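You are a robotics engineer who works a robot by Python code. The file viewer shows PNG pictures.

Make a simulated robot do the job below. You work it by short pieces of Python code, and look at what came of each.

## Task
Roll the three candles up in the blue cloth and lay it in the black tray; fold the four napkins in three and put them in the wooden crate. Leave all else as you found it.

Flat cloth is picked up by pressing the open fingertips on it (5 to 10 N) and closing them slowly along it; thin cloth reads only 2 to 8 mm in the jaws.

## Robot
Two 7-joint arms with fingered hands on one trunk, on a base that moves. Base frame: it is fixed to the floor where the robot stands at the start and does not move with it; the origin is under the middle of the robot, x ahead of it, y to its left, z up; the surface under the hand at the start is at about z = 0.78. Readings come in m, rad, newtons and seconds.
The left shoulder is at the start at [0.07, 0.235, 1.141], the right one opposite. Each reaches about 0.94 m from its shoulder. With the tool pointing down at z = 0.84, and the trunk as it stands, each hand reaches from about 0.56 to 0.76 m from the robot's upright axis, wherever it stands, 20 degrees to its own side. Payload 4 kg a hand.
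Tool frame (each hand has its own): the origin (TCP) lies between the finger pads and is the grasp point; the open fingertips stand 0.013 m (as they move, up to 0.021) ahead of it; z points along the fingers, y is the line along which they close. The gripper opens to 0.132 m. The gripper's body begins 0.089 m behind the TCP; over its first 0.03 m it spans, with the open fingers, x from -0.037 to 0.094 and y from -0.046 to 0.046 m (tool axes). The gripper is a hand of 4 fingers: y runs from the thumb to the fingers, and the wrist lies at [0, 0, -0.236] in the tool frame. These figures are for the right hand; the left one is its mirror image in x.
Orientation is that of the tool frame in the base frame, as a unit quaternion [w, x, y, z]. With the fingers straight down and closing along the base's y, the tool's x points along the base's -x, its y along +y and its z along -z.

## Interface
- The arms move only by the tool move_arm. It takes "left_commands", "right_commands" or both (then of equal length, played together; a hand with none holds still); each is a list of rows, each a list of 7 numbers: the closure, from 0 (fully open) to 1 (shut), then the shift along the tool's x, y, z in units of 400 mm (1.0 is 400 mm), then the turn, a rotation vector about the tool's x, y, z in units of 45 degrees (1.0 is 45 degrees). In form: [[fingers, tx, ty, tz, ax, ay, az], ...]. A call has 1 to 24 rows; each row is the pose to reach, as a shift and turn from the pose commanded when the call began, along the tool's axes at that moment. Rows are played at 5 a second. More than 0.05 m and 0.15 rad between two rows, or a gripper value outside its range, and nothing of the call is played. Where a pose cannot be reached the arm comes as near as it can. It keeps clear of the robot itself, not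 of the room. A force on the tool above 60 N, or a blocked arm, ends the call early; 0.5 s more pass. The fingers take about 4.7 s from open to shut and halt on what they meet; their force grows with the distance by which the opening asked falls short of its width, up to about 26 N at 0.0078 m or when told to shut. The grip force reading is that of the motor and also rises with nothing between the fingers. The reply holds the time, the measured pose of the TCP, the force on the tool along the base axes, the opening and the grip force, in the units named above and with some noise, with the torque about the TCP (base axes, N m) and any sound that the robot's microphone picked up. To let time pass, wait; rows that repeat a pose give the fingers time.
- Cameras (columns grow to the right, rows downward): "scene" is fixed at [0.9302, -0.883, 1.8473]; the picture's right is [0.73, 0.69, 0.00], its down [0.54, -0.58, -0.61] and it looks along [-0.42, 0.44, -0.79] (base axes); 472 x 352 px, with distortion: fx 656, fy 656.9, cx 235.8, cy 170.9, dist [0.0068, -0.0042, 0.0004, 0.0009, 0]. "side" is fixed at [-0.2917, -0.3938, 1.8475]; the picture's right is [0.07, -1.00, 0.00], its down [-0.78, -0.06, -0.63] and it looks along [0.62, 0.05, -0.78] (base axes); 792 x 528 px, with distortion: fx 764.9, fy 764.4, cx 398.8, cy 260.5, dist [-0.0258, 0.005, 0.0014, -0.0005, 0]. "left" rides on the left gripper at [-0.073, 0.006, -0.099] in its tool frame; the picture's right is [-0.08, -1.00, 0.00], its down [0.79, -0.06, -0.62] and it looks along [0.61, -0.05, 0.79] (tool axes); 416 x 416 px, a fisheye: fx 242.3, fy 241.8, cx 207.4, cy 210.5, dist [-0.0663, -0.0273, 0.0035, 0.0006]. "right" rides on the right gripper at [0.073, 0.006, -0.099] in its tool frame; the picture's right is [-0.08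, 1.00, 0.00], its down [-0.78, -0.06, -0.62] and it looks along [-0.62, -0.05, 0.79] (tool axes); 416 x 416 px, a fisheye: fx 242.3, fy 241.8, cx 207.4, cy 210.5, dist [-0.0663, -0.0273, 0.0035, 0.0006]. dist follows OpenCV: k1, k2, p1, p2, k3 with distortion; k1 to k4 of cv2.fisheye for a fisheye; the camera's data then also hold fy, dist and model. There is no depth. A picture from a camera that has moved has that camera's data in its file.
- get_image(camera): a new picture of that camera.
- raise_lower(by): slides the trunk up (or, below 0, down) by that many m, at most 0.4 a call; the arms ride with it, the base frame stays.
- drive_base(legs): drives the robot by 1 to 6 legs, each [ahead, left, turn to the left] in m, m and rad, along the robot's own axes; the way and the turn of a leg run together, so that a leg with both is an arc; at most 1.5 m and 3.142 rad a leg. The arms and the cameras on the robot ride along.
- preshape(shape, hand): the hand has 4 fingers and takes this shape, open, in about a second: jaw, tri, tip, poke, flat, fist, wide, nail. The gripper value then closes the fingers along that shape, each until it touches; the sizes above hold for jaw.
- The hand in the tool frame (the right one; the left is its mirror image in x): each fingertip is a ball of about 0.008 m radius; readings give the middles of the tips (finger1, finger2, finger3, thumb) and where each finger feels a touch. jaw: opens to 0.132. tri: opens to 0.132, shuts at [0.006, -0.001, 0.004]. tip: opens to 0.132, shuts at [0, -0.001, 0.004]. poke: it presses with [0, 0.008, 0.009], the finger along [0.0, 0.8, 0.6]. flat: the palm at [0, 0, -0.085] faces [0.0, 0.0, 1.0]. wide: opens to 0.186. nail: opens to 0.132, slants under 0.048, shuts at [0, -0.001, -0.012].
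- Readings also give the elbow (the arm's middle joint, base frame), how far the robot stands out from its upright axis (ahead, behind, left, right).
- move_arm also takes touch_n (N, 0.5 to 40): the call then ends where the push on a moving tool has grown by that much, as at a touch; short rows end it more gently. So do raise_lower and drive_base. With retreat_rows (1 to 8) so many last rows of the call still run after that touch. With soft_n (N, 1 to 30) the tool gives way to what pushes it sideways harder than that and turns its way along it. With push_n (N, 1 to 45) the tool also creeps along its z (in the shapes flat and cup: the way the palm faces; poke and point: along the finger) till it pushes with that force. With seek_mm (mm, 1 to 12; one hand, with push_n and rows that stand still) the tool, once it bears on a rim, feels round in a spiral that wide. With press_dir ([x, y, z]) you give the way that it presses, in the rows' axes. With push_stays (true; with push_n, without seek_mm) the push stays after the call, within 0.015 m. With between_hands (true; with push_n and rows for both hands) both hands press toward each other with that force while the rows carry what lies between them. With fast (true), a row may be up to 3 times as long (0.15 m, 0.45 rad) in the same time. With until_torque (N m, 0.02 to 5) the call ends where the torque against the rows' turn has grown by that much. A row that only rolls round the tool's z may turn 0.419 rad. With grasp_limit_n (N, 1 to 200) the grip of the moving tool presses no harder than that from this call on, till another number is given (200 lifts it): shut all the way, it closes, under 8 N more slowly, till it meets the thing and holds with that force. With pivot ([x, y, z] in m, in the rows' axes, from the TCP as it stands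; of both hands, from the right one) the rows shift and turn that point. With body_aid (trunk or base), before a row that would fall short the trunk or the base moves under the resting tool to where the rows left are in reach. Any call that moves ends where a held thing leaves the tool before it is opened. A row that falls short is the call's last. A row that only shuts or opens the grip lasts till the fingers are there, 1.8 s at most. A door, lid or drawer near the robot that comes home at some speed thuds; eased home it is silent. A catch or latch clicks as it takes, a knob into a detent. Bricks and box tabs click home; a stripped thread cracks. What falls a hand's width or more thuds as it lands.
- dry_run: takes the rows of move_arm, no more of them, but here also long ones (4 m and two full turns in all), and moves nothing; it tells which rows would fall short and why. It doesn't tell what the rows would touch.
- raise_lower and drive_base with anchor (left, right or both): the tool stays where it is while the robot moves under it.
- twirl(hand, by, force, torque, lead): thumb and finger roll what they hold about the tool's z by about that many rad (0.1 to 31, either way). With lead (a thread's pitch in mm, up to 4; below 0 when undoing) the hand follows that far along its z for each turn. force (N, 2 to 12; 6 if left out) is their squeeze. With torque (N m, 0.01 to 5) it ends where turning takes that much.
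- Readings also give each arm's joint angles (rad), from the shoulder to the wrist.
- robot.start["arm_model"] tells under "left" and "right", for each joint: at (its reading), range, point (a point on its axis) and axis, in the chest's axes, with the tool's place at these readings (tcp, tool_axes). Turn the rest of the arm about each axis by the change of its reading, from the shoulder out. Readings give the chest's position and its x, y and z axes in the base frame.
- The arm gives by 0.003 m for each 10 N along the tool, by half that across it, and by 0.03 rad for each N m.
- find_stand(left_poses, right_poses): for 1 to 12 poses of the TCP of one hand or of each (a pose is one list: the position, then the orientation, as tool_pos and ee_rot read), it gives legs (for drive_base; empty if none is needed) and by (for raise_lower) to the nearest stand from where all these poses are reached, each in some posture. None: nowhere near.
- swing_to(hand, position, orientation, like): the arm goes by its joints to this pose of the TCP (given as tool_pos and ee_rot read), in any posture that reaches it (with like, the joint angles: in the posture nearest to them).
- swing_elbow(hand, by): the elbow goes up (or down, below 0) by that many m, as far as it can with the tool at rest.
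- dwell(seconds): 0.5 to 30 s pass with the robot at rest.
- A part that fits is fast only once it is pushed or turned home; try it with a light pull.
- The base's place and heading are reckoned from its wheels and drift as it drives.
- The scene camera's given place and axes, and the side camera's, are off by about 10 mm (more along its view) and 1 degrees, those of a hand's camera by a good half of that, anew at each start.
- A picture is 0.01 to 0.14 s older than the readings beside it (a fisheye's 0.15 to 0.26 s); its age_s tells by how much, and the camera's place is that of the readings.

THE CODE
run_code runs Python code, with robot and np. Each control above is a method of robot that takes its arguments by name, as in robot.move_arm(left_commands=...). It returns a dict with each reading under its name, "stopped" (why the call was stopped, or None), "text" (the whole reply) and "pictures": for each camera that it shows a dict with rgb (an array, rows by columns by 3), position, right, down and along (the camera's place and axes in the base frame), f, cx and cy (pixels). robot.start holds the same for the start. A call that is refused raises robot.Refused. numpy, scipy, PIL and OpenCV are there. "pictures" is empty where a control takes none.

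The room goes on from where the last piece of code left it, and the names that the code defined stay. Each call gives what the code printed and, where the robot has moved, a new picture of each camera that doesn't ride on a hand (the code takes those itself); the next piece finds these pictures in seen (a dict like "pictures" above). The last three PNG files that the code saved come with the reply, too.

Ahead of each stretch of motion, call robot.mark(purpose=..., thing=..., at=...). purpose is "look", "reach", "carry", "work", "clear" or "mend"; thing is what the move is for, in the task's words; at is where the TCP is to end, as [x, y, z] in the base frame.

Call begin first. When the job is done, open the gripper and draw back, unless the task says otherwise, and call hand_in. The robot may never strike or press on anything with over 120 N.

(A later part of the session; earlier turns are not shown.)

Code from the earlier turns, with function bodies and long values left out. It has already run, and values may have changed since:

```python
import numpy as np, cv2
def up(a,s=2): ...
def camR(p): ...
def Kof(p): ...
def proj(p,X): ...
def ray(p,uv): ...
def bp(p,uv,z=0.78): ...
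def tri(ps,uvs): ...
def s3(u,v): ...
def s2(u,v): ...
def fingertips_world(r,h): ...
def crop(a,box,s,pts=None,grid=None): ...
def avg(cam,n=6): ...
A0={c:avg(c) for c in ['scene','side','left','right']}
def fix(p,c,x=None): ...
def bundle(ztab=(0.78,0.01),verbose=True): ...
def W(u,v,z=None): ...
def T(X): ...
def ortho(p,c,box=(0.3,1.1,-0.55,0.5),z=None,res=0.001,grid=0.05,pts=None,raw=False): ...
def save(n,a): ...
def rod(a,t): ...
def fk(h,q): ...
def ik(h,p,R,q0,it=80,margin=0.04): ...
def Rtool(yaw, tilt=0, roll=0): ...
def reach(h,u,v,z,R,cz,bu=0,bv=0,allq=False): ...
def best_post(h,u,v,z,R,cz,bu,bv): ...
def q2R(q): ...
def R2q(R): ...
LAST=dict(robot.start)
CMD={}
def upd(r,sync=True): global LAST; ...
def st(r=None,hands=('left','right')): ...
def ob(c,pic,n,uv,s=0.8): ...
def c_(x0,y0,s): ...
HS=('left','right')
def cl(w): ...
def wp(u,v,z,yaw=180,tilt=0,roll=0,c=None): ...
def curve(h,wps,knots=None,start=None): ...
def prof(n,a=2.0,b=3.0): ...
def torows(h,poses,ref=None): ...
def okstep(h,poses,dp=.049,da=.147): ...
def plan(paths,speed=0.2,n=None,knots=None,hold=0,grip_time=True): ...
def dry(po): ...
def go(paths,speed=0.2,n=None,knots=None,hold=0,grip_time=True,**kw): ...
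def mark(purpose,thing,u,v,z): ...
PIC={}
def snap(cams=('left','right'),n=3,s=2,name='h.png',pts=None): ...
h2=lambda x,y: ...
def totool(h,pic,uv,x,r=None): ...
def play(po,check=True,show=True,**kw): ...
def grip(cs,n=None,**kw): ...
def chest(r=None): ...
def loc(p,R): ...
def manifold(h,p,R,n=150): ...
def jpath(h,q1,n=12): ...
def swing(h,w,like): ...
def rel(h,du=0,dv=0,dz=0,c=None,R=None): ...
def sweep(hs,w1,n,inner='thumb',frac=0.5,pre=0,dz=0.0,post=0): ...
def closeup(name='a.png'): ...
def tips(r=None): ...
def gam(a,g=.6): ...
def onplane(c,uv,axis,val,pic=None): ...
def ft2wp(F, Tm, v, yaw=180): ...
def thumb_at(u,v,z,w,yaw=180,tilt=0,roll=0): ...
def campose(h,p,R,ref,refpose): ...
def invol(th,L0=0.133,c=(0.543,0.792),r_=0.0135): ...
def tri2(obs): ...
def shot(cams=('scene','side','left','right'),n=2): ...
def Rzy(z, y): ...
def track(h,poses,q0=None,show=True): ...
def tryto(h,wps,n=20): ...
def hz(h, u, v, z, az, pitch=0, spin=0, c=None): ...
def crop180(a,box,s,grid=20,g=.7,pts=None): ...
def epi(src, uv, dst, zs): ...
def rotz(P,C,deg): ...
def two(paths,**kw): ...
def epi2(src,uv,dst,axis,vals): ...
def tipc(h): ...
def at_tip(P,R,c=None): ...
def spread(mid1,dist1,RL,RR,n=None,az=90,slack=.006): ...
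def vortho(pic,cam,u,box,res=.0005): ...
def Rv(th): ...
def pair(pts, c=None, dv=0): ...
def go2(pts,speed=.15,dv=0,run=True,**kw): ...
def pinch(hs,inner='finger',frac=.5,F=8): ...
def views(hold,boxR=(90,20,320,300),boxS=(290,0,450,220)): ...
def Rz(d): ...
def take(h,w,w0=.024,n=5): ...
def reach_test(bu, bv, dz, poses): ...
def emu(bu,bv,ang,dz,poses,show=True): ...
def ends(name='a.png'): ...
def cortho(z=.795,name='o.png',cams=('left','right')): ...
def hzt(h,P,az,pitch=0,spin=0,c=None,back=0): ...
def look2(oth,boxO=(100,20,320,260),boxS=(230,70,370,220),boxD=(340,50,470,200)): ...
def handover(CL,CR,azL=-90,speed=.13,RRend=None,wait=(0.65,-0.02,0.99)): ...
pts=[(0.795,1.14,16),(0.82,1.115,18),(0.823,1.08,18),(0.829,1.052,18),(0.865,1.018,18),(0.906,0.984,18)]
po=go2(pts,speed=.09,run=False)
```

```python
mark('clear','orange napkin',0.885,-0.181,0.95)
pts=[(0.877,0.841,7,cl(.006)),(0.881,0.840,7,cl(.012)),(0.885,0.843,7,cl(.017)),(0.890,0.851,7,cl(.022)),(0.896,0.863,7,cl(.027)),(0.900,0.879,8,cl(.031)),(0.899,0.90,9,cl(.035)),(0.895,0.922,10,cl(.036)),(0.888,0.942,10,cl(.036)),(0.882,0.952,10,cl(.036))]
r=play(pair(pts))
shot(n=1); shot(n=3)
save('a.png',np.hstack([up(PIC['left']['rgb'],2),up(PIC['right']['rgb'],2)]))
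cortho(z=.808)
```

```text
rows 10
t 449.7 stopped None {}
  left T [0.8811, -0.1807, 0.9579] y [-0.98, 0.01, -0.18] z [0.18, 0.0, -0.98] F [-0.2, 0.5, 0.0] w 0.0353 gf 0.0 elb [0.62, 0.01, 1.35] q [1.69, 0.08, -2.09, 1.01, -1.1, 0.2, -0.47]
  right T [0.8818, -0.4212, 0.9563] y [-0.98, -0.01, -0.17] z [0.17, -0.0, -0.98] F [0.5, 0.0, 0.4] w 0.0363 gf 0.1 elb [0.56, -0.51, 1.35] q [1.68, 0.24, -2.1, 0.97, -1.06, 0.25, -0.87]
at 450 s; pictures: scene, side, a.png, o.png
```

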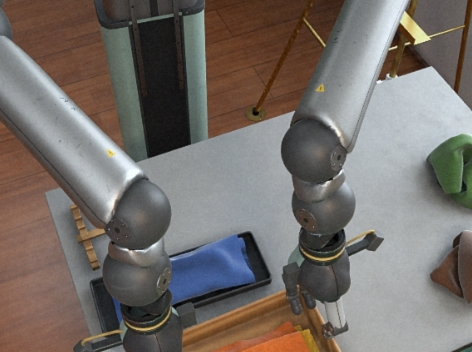

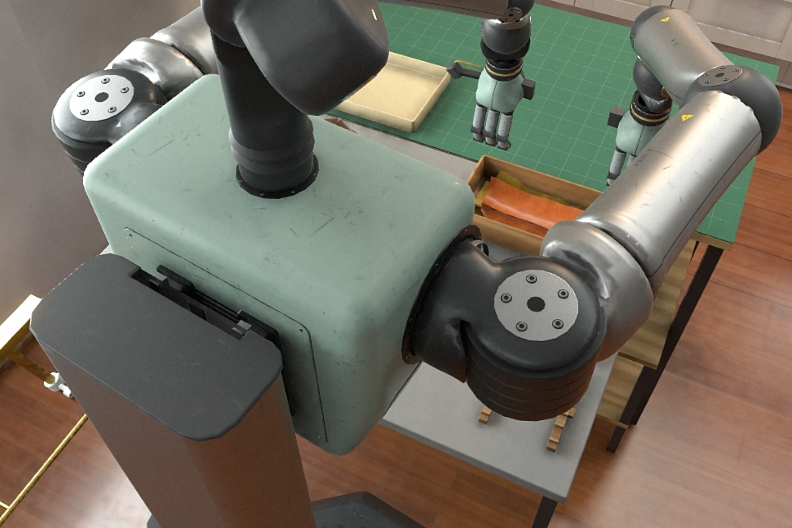

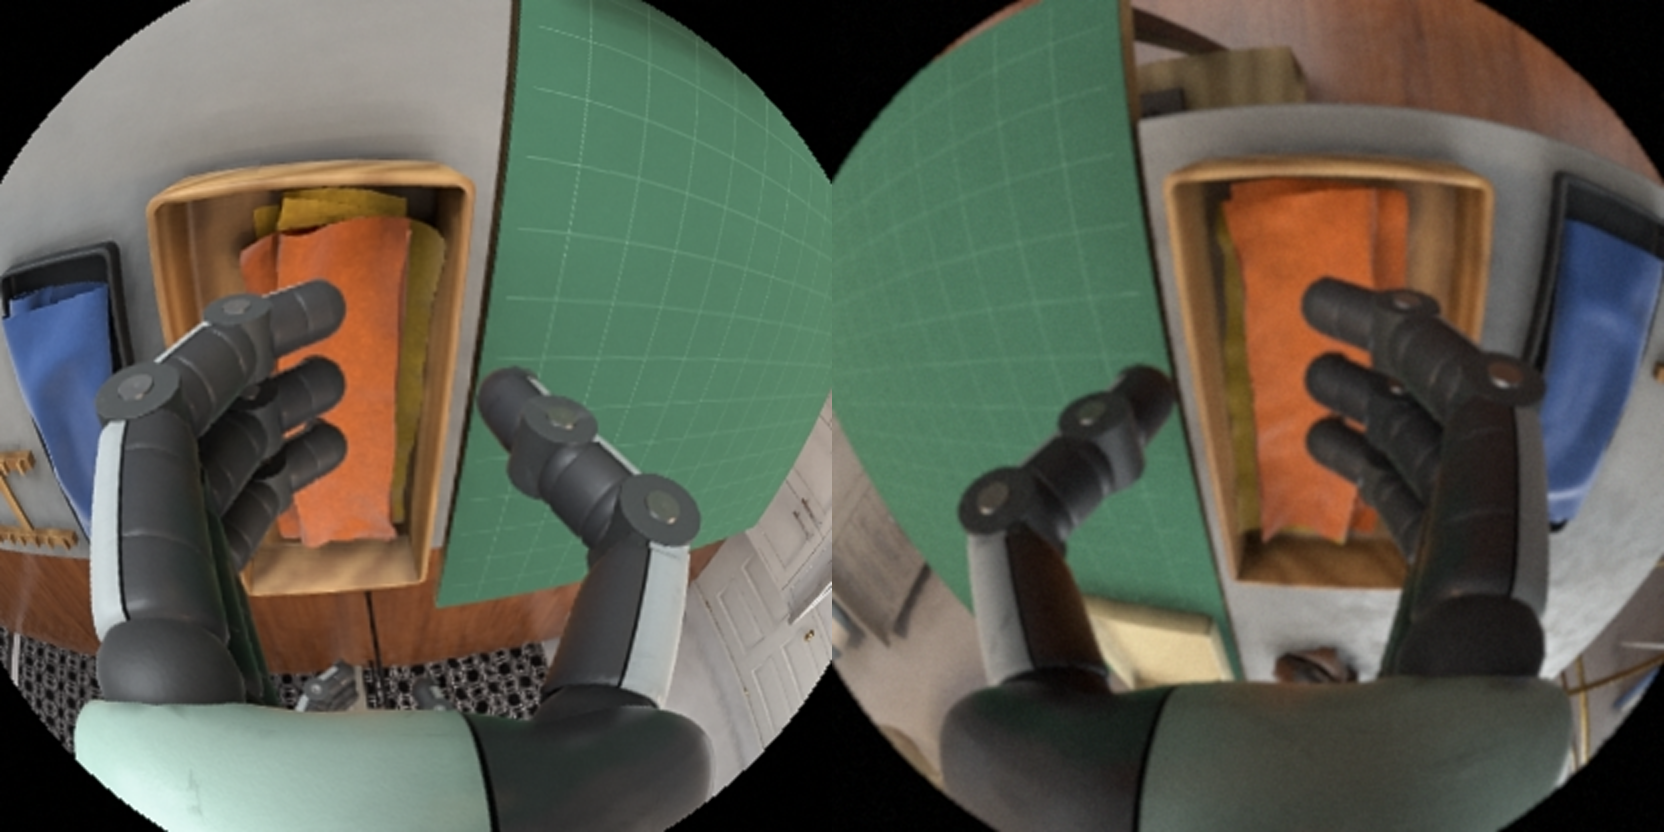

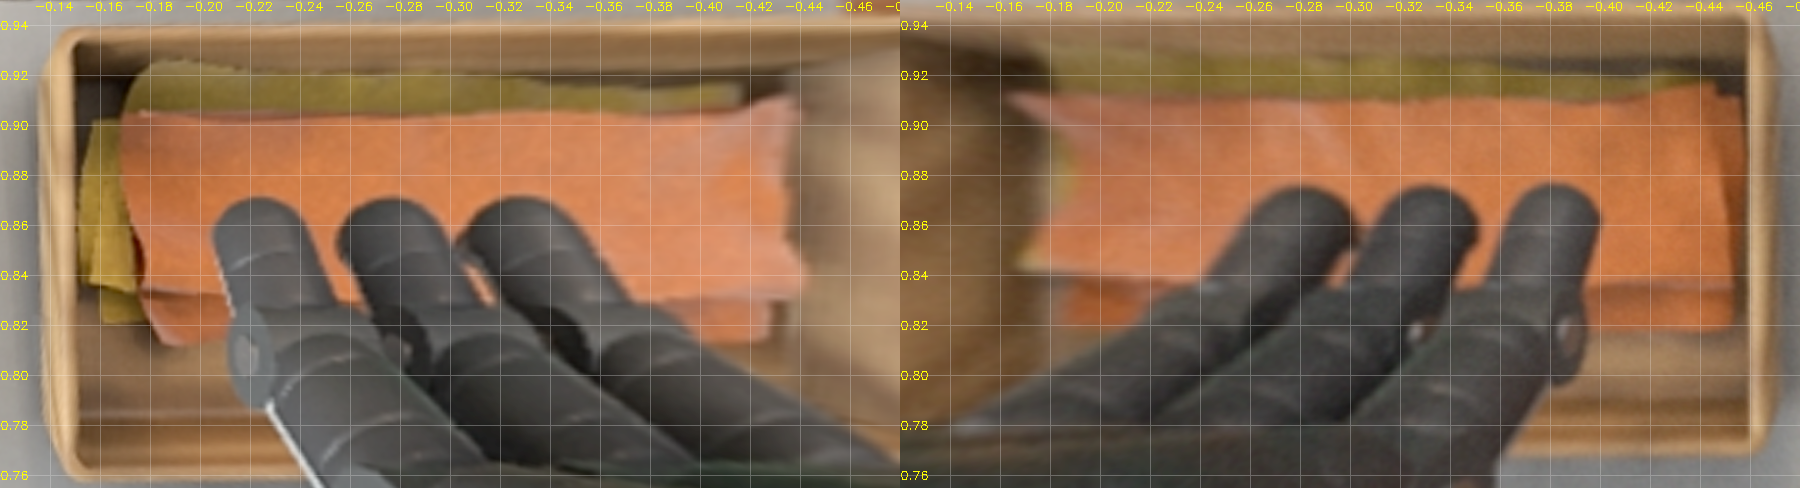

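```python
for nm in ['A0','A1','A2','A3','B0']:
    d=globals()[nm]
    try:
        for c in d:
            q=fix(d[c],c); print(nm,c,T(q['position']).round(2),proj(q,np.array([W(.85,.18,.81),W(.66,.30,.81)])).round(0).tolist())
    except Exception as e: print(nm,type(d),e)
save('a.png',np.hstack([gam(crop(A0['side']['rgb'],(275,105,370,185),10,grid=10),.7),gam(crop(PIC['scene']['rgb'],(415,225,472,305),10,grid=10),.7)]))
```

```text
A0 scene [ 1.2  -0.46  1.85] [[479.0, 266.0], [472.0, 167.0]]
A0 side [-0.12 -0.48  1.86] [[322.0, 142.0], [219.0, 183.0]]
A0 left [0.54 0.13 1.09] [[242507.0, -60.0], [128.0, -34.0]]
A0 right [ 0.45 -0.27  1.09] [[326.0, 298.0], [394.0, 255.0]]
A1 scene [ 1.2  -0.46  1.85] [[479.0, 266.0], [472.0, 167.0]]
A1 side [-0.12 -0.48  1.86] [[322.0, 142.0], [219.0, 183.0]]
A1 left [0.54 0.13 1.09] [[242507.0, -61.0], [128.0, -34.0]]
A1 right [ 0.45 -0.27  1.09] [[326.0, 298.0], [393.0, 255.0]]
A2 left [ 0.69 -0.14  1.09] [[25.0, 18.0], [-17.0, 119.0]]
A2 right [ 0.46 -0.47  1.09] [[428.0, 240.0], [457.0, 190.0]]
A3 left [0.51 0.25 1.05] [[411.0, 162.0], [342.0, 45.0]]
A3 right [ 0.44 -0.47  0.99] [[93.0, 350.0], [160.0, 368.0]]
B0 <class 'numpy.ndarray'> only integers, slices (`:`), ellipsis (`...`), numpy.newaxis (`None`) and integer or boolean arrays are valid indices
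at 450 s; pictures: a.png
```

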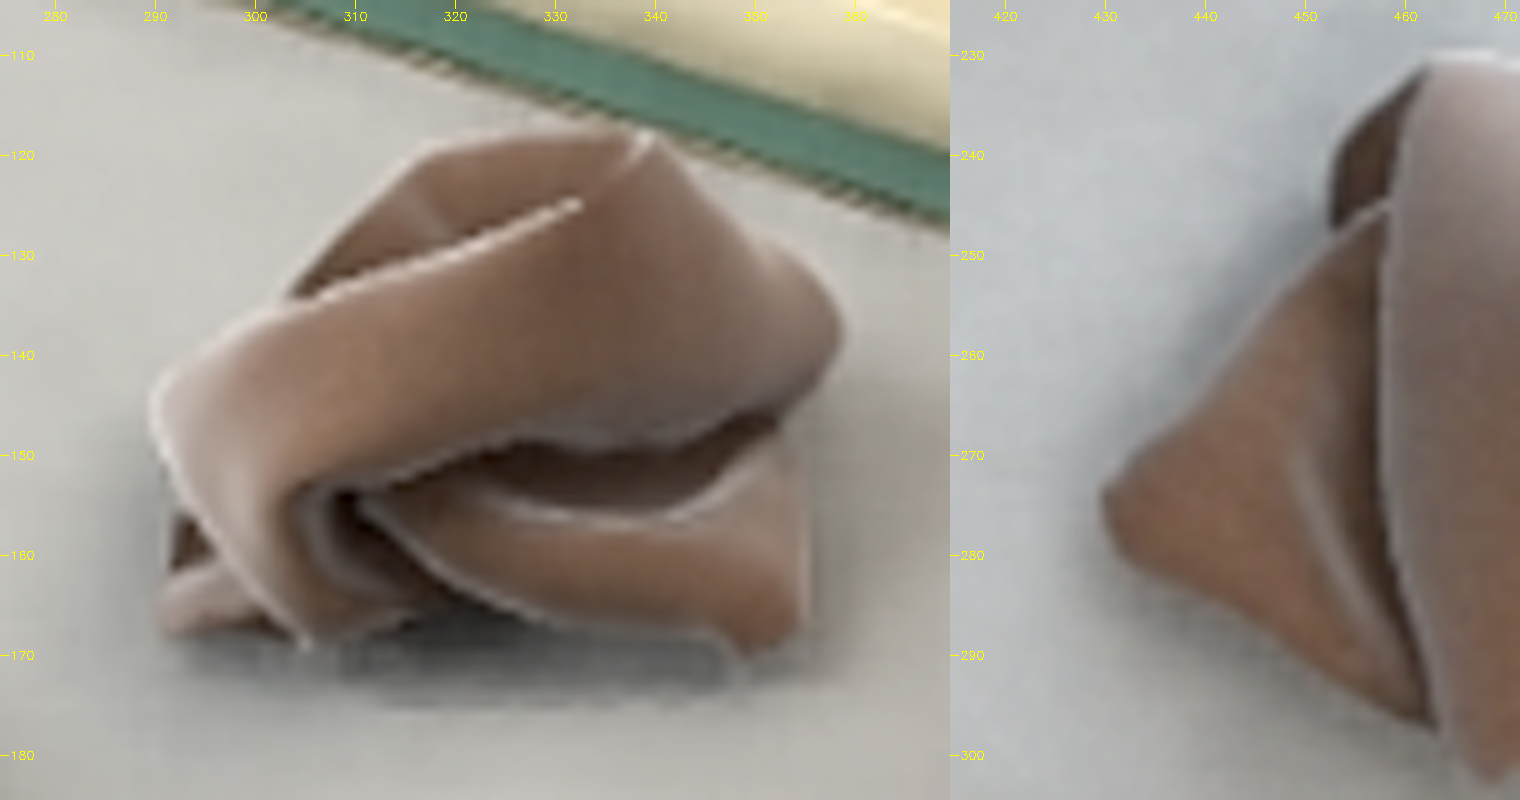

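```python
RB=Rv(8)@Rtool(255)
mark('reach','brown napkin',0.86,0.175,0.84)
po=two({'left':[at_tip((0.875,-0.04,0.975),Rv(10)@Rtool(212),cl(.045)),at_tip((0.868,0.11,0.965),Rv(9)@Rtool(245),cl(.05)),at_tip((0.865,0.17,0.935),RB,cl(.05))]},speed=.2)
r=play(po)
shot(n=1); shot(n=4)
PB1=dict(PIC)
save('a.png',gam(crop(PIC['left']['rgb'],(70,0,350,220),6,grid=10),.7))
```

```text
rows 14 True
left err 0.0002 margin 0.28 q [ 1.63  0.83 -1.96  1.21 -1.14  0.08  0.26] elb [0.56 0.26 1.33]
rows 14
t 453.6 stopped None {}
  left T [0.8666, 0.1698, 0.9414] y [-0.26, -0.96, -0.04] z [0.14, 0.0, -0.99] F [-0.6, 0.2, -0.1] w 0.049 gf 0.1 elb [0.56, 0.26, 1.33] q [1.63, 0.84, -1.93, 1.22, -1.16, 0.07, 0.25]
at 454 s; pictures: scene, side, a.png
```

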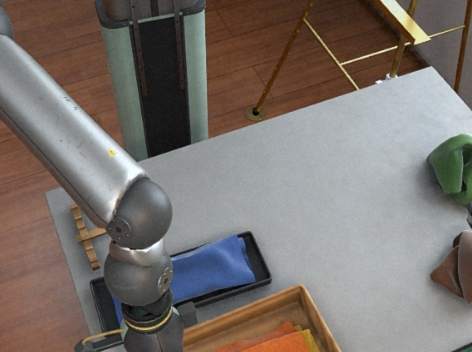

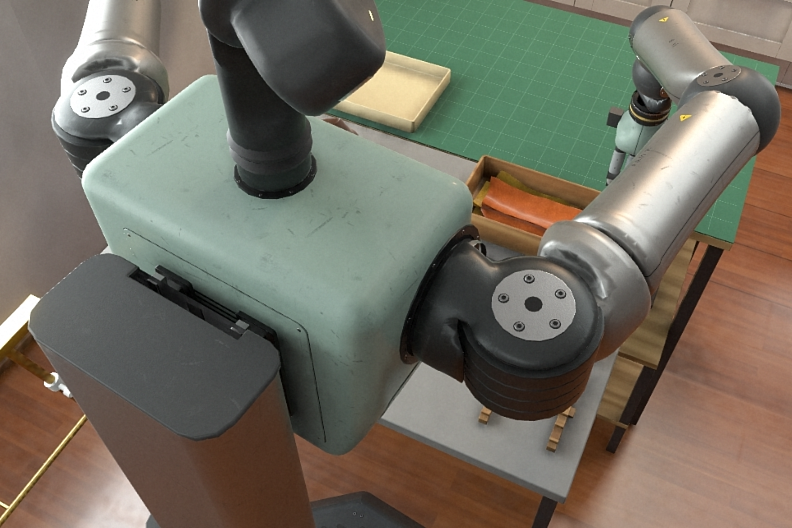

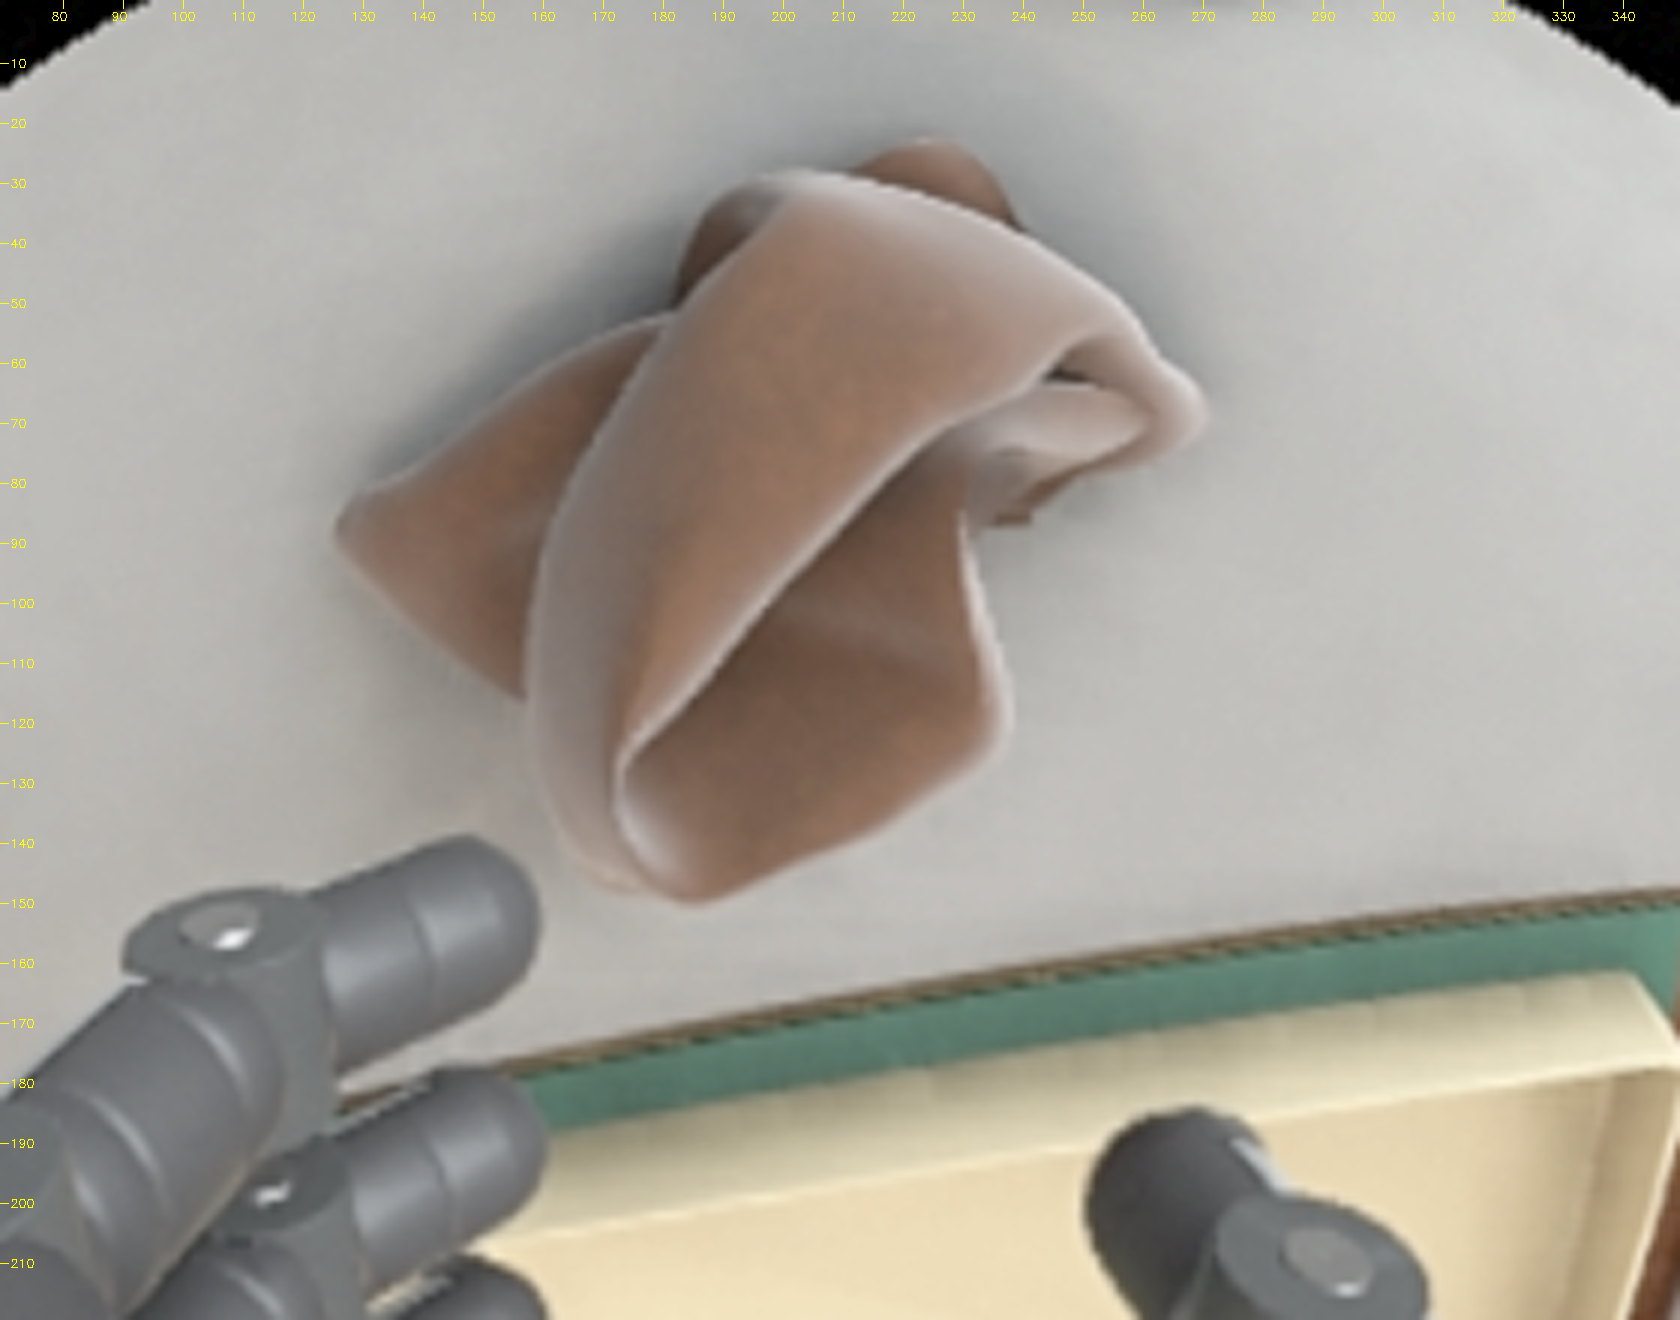

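```python
def epi3(src,uv,dsts,axis,vals):
    for z in vals:
        X=onplane(src,np.array([uv],float),axis,z)[0]
        print('  ',X.round(3).tolist(),{c:proj(fix(p,c),np.array([W(*X)]))[0].round(1).tolist() for p,c in dsts})
D=[(A0['side'],'side'),(PIC['scene'],'scene')]
for uv in [(174,124),(195,103),(225,72),(186,150),(236,122),(126,89),(241,86)]:
    print(uv); epi3('left',uv,D,'z',[.785,.80,.82,.84,.86])
```

```text
(174, 124)
   [0.89, 0.131, 0.785] {'side': [353.4, 146.5], 'scene': [465.4, 300.5]}
   [0.883, 0.134, 0.8] {'side': [350.1, 142.5], 'scene': [467.2, 292.8]}
   [0.874, 0.139, 0.82] {'side': [345.6, 137.1], 'scene': [469.6, 282.5]}
   [0.866, 0.143, 0.84] {'side': [341.0, 131.6], 'scene': [472.1, 271.9]}
   [0.857, 0.147, 0.86] {'side': [336.3, 125.9], 'scene': [474.6, 261.2]}
(195, 103)
   [0.869, 0.16, 0.785] {'side': [336.2, 148.4], 'scene': [471.9, 285.0]}
   [0.864, 0.161, 0.8] {'side': [333.8, 144.3], 'scene': [473.4, 278.3]}
   [0.857, 0.163, 0.82] {'side': [330.5, 138.8], 'scene': [475.3, 269.2]}
   [0.849, 0.165, 0.84] {'side': [327.2, 133.1], 'scene': [477.3, 259.9]}
   [0.842, 0.167, 0.86] {'side': [323.7, 127.2], 'scene': [479.3, 250.4]}
(225, 72)
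   [0.838, 0.198, 0.785] {'side': [312.6, 152.0], 'scene': [479.0, 263.8]}
   [0.835, 0.197, 0.8] {'side': [311.4, 147.7], 'scene': [480.1, 258.3]}
   [0.83, 0.196, 0.82] {'side': [309.8, 141.9], 'scene': [481.5, 250.9]}
   [0.825, 0.195, 0.84] {'side': [308.1, 135.9], 'scene': [482.9, 243.2]}
   [0.82, 0.194, 0.86] {'side': [306.4, 129.8], 'scene': [484.4, 235.4]}
(186, 150)
   [0.928, 0.136, 0.785] {'side': [360.0, 134.7], 'scene': [480.7, 318.0]}
   [0.919, 0.139, 0.8] {'side': [356.4, 131.4], 'scene': [481.7, 309.2]}
   [0.907, 0.143, 0.82] {'side': [351.5, 126.8], 'scene': [483.0, 297.4]}
   [0.895, 0.147, 0.84] {'side': [346.5, 122.2], 'scene': [484.4, 285.5]}
   [0.883, 0.151, 0.86] {'side': [341.4, 117.4], 'scene': [485.8, 273.3]}
(236, 122)
   [0.901, 0.201, 0.785] {'side': [326.8, 133.2], 'scene': [501.5, 292.0]}
   [0.894, 0.2, 0.8] {'side': [324.9, 130.0], 'scene': [501.3, 284.9]}
   [0.884, 0.198, 0.82] {'side': [322.4, 125.5], 'scene': [501.2, 275.2]}
   [0.874, 0.197, 0.84] {'side': [319.7, 121.0], 'scene': [501.0, 265.4]}
   [0.865, 0.196, 0.86] {'side': [317.0, 116.3], 'scene': [500.8, 255.3]}
(126, 89)
   [0.832, 0.091, 0.785] {'side': [357.1, 170.4], 'scene': [427.7, 280.9]}
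   [0.828, 0.096, 0.8] {'side': [353.5, 165.0], 'scene': [431.4, 274.4]}
   [0.824, 0.104, 0.82] {'side': [348.7, 157.8], 'scene': [436.5, 265.7]}
   [0.82, 0.111, 0.84] {'side': [343.7, 150.4], 'scene': [441.8, 256.7]}
   [0.816, 0.119, 0.86] {'side': [338.7, 142.8], 'scene': [447.1, 247.5]}
(241, 86)
   [0.857, 0.212, 0.785] {'side': [311.4, 144.3], 'scene': [491.7, 269.6]}
   [0.853, 0.21, 0.8] {'side': [310.3, 140.5], 'scene': [492.1, 263.8]}
   [0.846, 0.208, 0.82] {'side': [308.7, 135.2], 'scene': [492.6, 255.9]}
   [0.84, 0.206, 0.84] {'side': [307.2, 129.8], 'scene': [493.1, 247.8]}
   [0.834, 0.204, 0.86] {'side': [305.6, 124.3], 'scene': [493.6, 239.6]}
at 454 s; pictures: none, as the robot has not moved
```

```python
epi3('left',(211,138),D,'z',[.84,.85,.86])
RB=Rv(4)@Rtool(198)
po=two({'left':[at_tip((0.872,0.178,0.905),Rv(6)@Rtool(215),cl(.036)),at_tip((0.874,0.180,0.872),RB,cl(.028))]},speed=.15)
track('left',[at_tip((0.873,0.18,0.838),RB)],q0=track('left',po['left'],show=False)[0])
r=play(po)
shot(n=1); shot(n=3)
save('a.png',gam(crop(PIC['left']['rgb'],(70,20,350,240),6,grid=10),.7))
```

```text
[0.887, 0.172, 0.84] {'side': [333.5, 120.9], 'scene': [493.7, 276.3]}
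   [0.882, 0.173, 0.85] {'side': [331.5, 118.6], 'scene': [494.0, 270.7]}
   [0.876, 0.174, 0.86] {'side': [329.5, 116.2], 'scene': [494.2, 265.1]}
rows 13 True
left err 0.0003 margin 0.31 q [ 1.58  0.66 -2.19  0.97 -0.98  0.3  -0.73] elb [0.59 0.21 1.31]
left err 0.0 margin 0.37 q [ 1.5   0.63 -2.2   0.9  -0.92  0.31 -0.73] elb [0.59 0.2  1.29]
rows 13
t 456.7 stopped None {}
  left T [0.8769, 0.18, 0.8781] y [-0.95, -0.3, -0.07] z [0.07, -0.0, -1.0] F [-0.1, 0.2, -0.2] w 0.0291 gf 0.0 elb [0.59, 0.21, 1.31] q [1.59, 0.66, -2.21, 0.97, -0.97, 0.32, -0.73]
at 457 s; pictures: scene, side, a.png
```

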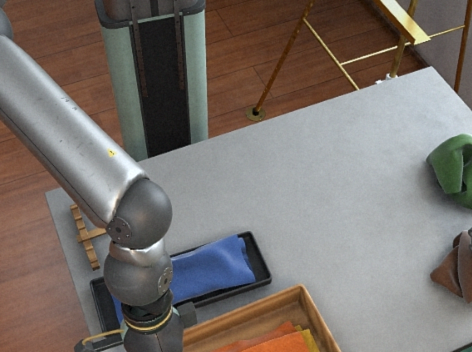

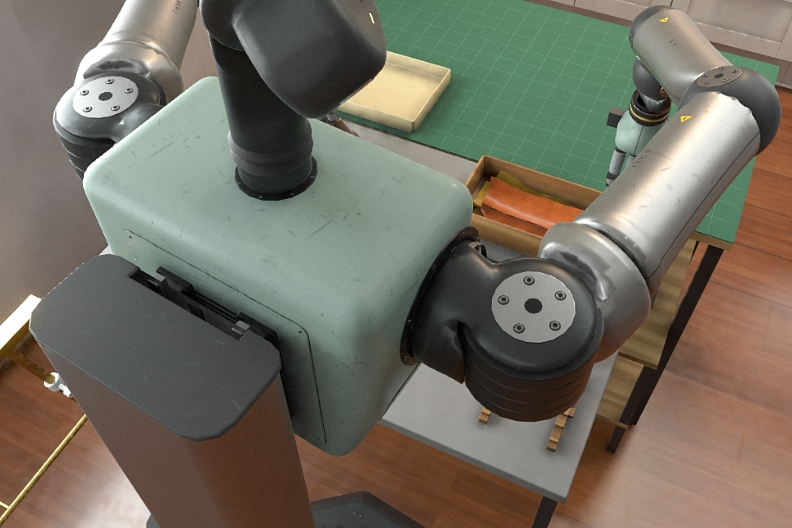

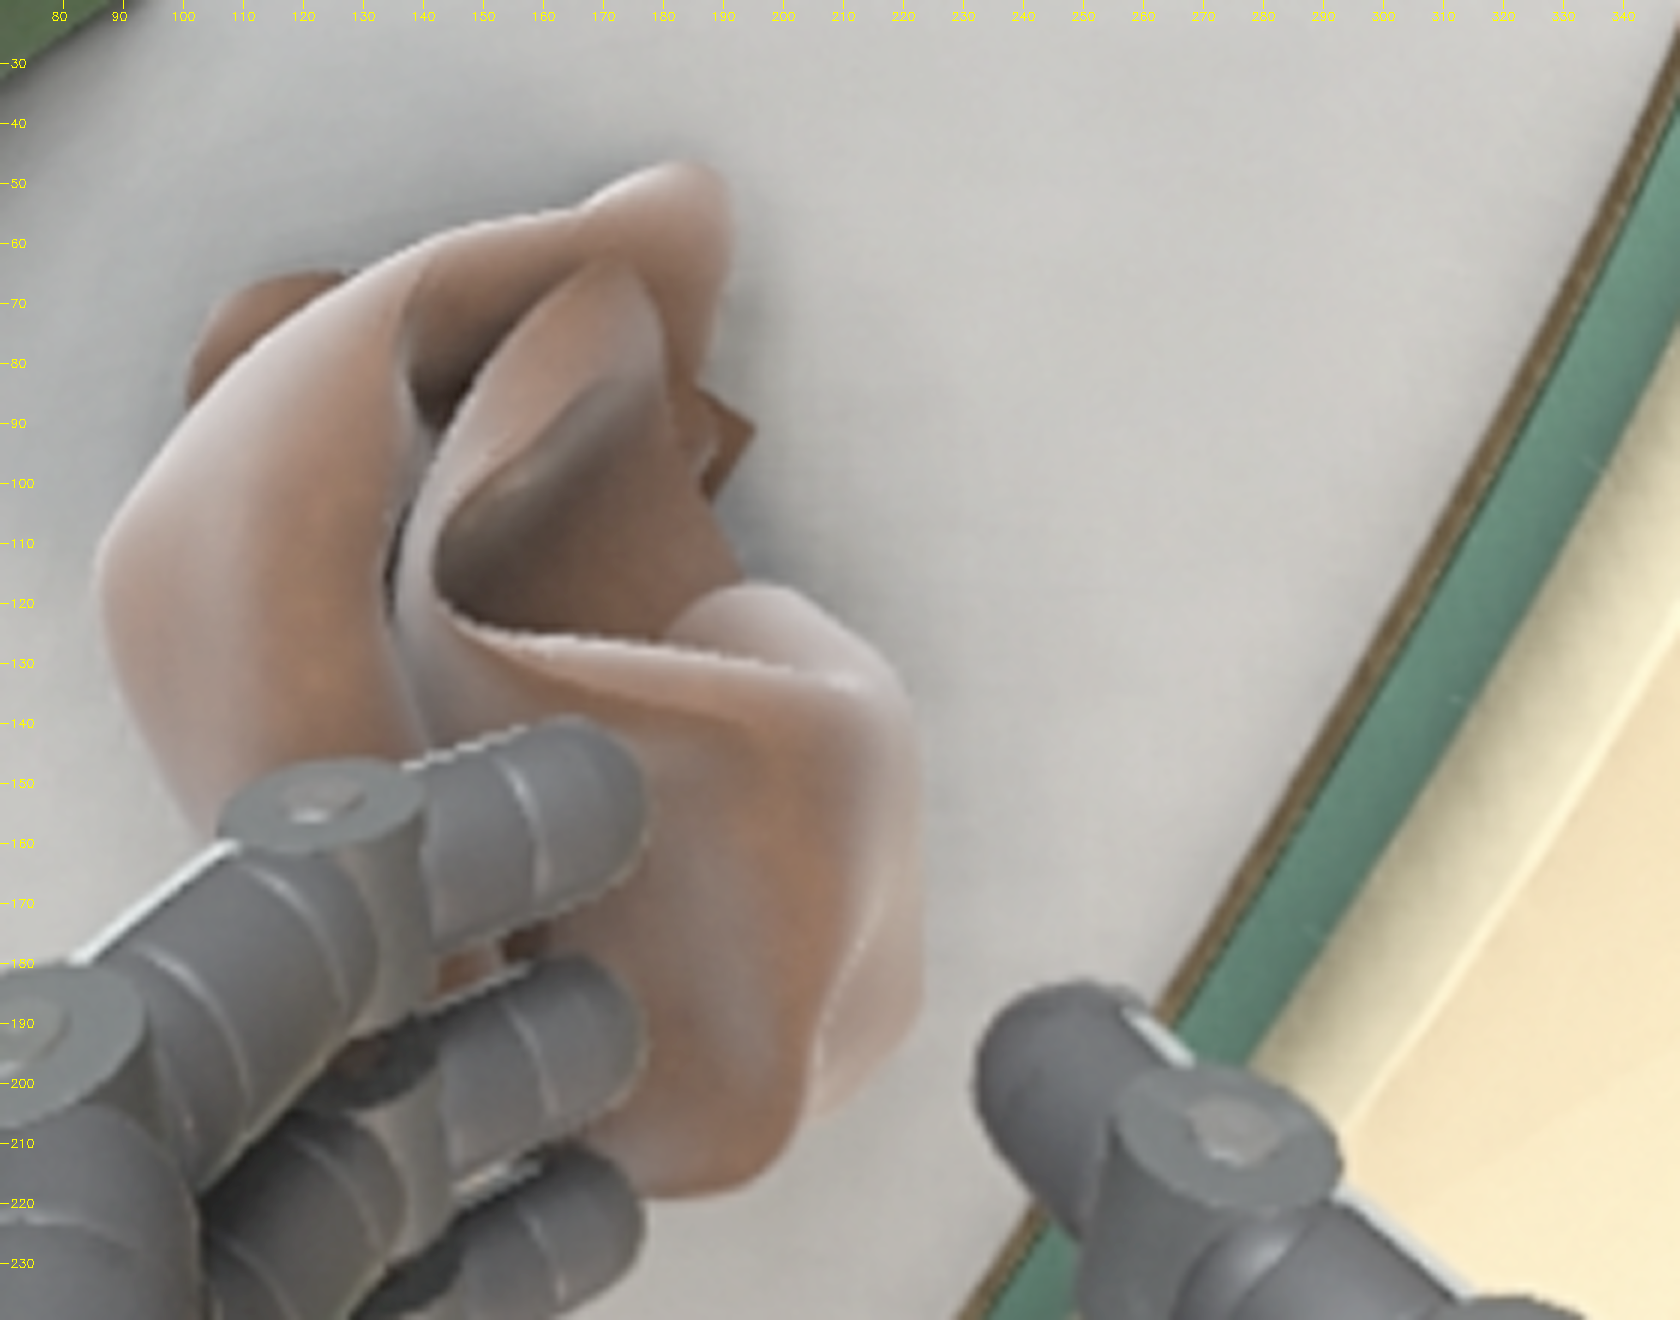

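```python
print(tri2([(PB1['left'],'left',(236,122)),(PIC['left'],'left',(214,137))]))
print(tri2([(PB1['left'],'left',(186,150)),(PIC['left'],'left',(193,216))]))
print(tri2([(PB1['left'],'left',(241,86)),(PIC['left'],'left',(195.5,91))]))
print(onplane('left',np.array([[213,150.],[212,170],[206,195]]),'z',.852).round(4))
```

```text
(array([0.8785, 0.1979, 0.8312]), [0.0003, 0.0003])
(array([0.8811, 0.1517, 0.8615]), [0.0013, 0.0013])
(array([0.8602, 0.2134, 0.7746]), [0.0004, 0.0004])
[[0.876  0.1973 0.852 ]
 [0.8808 0.1843 0.852 ]
 [0.8847 0.1651 0.852 ]]
at 457 s; pictures: none, as the robot has not moved
```

```python
r=take('left',at_tip((0.879,0.175,0.831),RB),w0=.024,n=4)
shot(('left',),n=1); shot(('left',),n=2)
save('a.png',gam(crop(PIC['left']['rgb'],(70,40,350,260),5,grid=10),.7))
```

```text
rows 9
t 461.8 stopped None {}
  left T [0.8817, 0.1752, 0.8368] y [-0.95, -0.3, -0.07] z [0.07, -0.0, -1.0] F [-0.4, 0.1, 0.0] w 0.0 gf 6.9 elb [0.59, 0.19, 1.28] q [1.49, 0.6, -2.21, 0.84, -0.91, 0.34, -0.74]
at 462 s; pictures: scene, side, a.png
```

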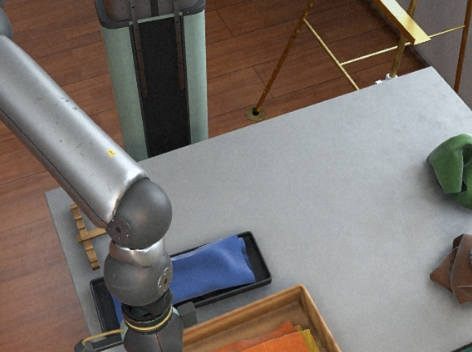

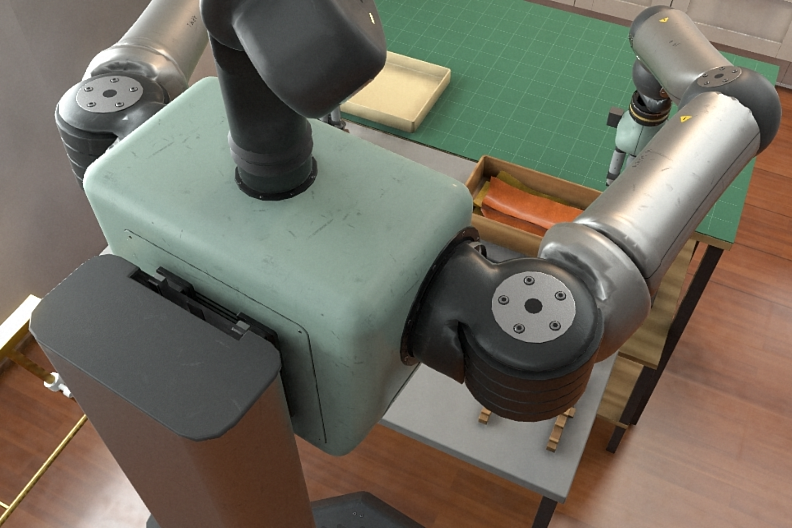

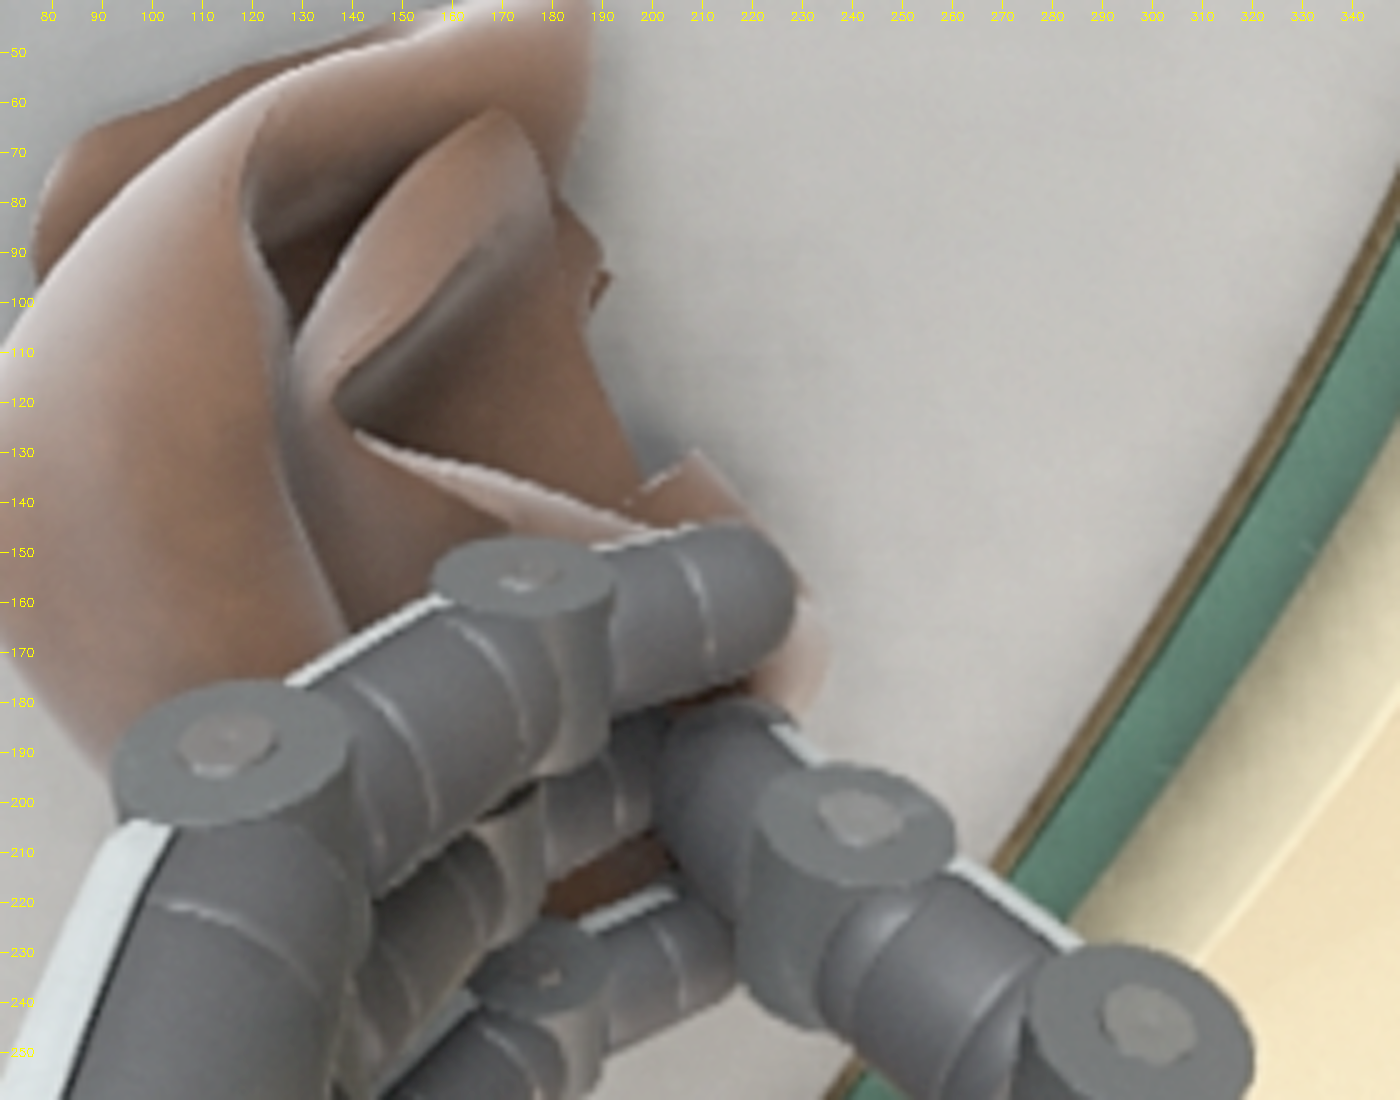

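```python
for z in (.79,.80,.81,.82): print(z,onplane('left',np.array([[235,170.],[209,130],[229,183]]),'z',z).round(3).tolist())
mark('mend','brown napkin',0.882,0.18,0.795)
RB2=Rv(5)@Rtool(198)
po={'left':[at_tip((0.879,0.176,z),RB2,cl(w)) for z,w in [(.831,.006),(.831,.012),(.831,.018),(.83,.024),(.828,.03),(.824,.036)]]}
po['left']+=[at_tip((0.880,0.178,z),RB2,cl(.04)) for z in (.816,.808)]
r=play(po)
shot(('left',),n=1); shot(('left',),n=2)
save('a.png',gam(crop(PIC['left']['rgb'],(70,40,350,260),5,grid=10),.7))
```

```text
0.79 [[0.907, 0.175, 0.79], [0.877, 0.196, 0.79], [0.908, 0.163, 0.79]]
0.8 [[0.903, 0.179, 0.8], [0.875, 0.2, 0.8], [0.904, 0.168, 0.8]]
0.81 [[0.899, 0.184, 0.81], [0.873, 0.203, 0.81], [0.9, 0.174, 0.81]]
0.82 [[0.895, 0.189, 0.82], [0.871, 0.206, 0.82], [0.895, 0.179, 0.82]]
rows 8
t 465.0 stopped None {}
  left T [0.8823, 0.178, 0.8141] y [-0.95, -0.3, -0.08] z [0.09, -0.0, -1.0] F [-0.2, 0.1, 0.1] w 0.0387 gf 0.0 elb [0.59, 0.18, 1.27] q [1.44, 0.58, -2.2, 0.81, -0.86, 0.33, -0.74]
at 465 s; pictures: scene, side, a.png
```

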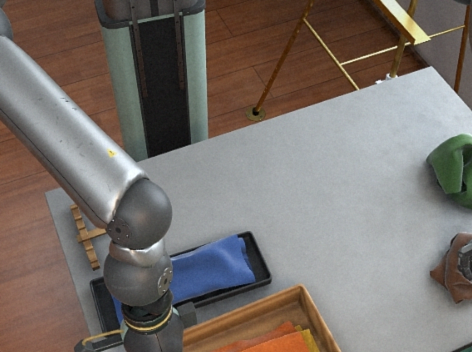

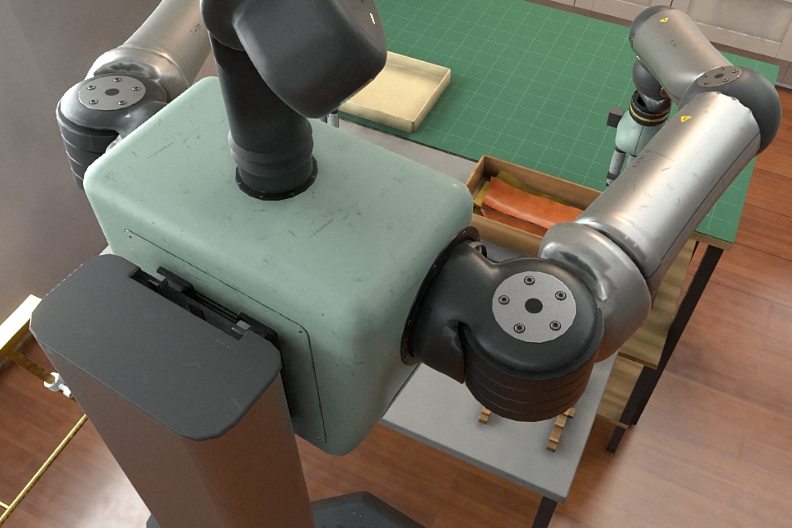

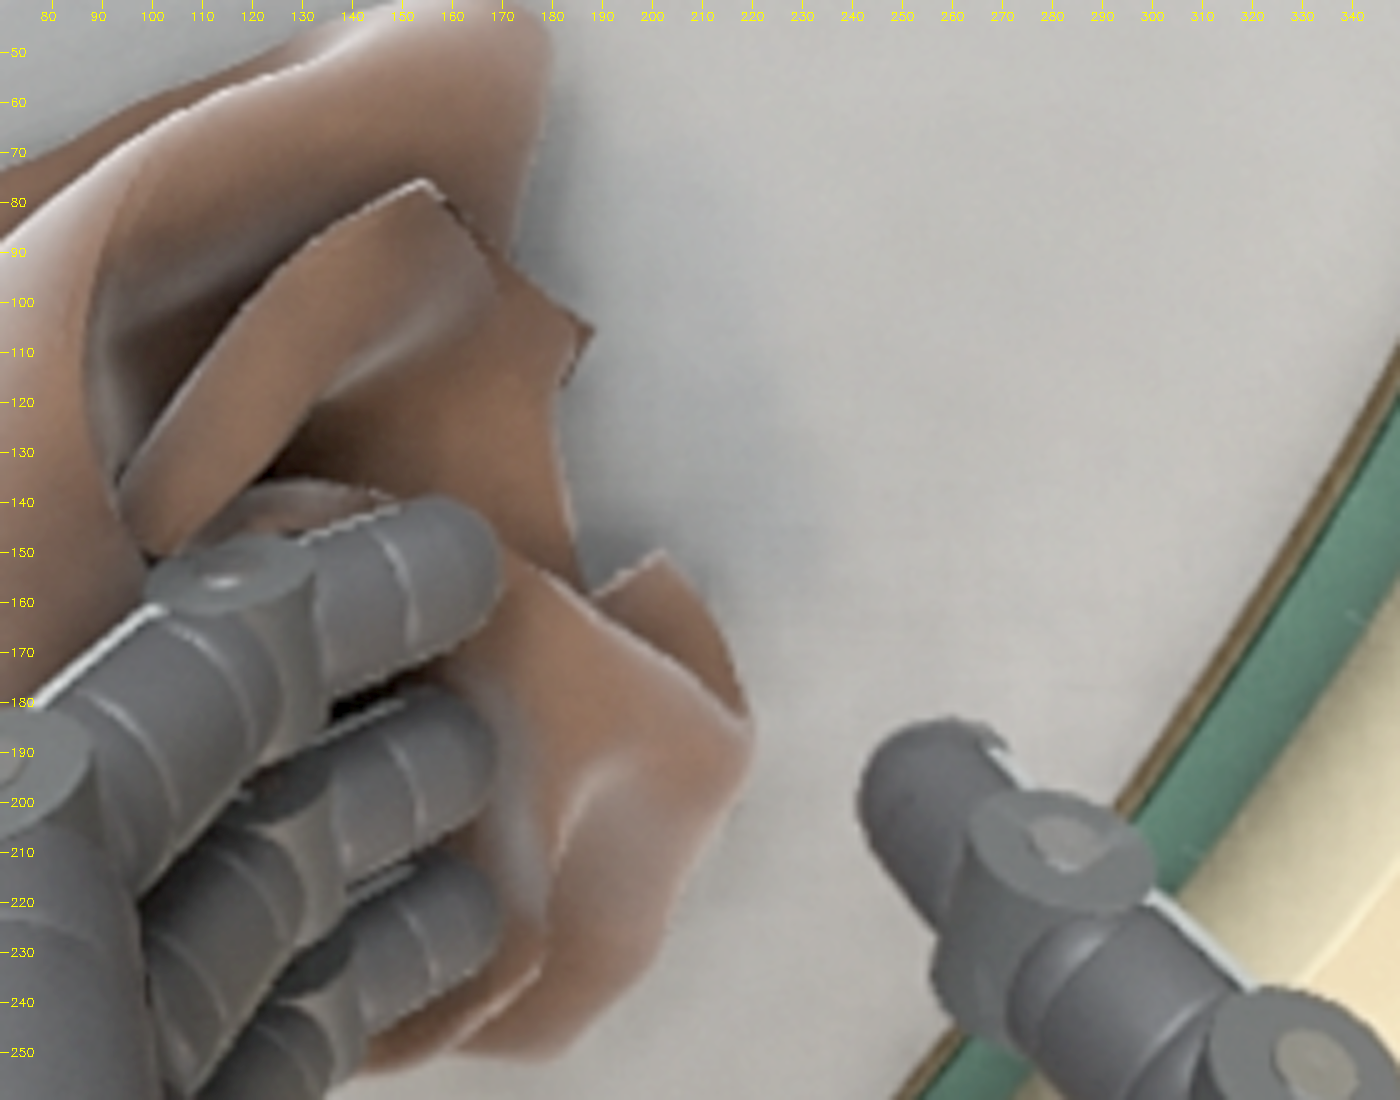

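```python
r=play({'left':[at_tip((0.880,0.177,z),RB2,cl(.04)) for z in (.803,.798,.794,.790,.786)]},touch_n=3,check=False)
hs=('left',)
r=play(sweep(hs,0.0,10,inner='finger',frac=.1,dz=.001,post=2),push_n=6,grasp_limit_n=7,check=False,show=False); st(r,hs)
shot(('left',),n=1); shot(('left',),n=2)
save('a.png',gam(crop(PIC['left']['rgb'],(70,40,350,260),5,grid=10),.7))
```

```text
>> ["stopped in row 5 (left hand): the force on the tool changed by as much as was asked; the commanded pose now lies on the row's line, as far along as the tool got"]
rows 5
t 466.4 stopped stopped in row 5 (left hand): the force on the tool changed by as much as was asked; the commanded pose now lies on the row's line, as far along as the tool got {}
  left T [0.8824, 0.1771, 0.8007] y [-0.95, -0.3, -0.08] z [0.09, -0.01, -1.0] F [-0.2, -0.3, 1.6] w 0.0394 gf 0.0 elb [0.6, 0.18, 1.26] q [1.4, 0.56, -2.2, 0.75, -0.84, 0.35, -0.75]
t 470.9 stopped None {}
  left T [0.8801, 0.1755, 0.7949] y [-0.95, -0.3, -0.08] z [0.09, -0.01, -1.0] F [-0.6, -0.8, 5.7] w 0.0093 gf 6.3 elb [0.59, 0.18, 1.25] q [1.39, 0.56, -2.2, 0.76, -0.83, 0.34, -0.74]
at 471 s; pictures: scene, side, a.png
```

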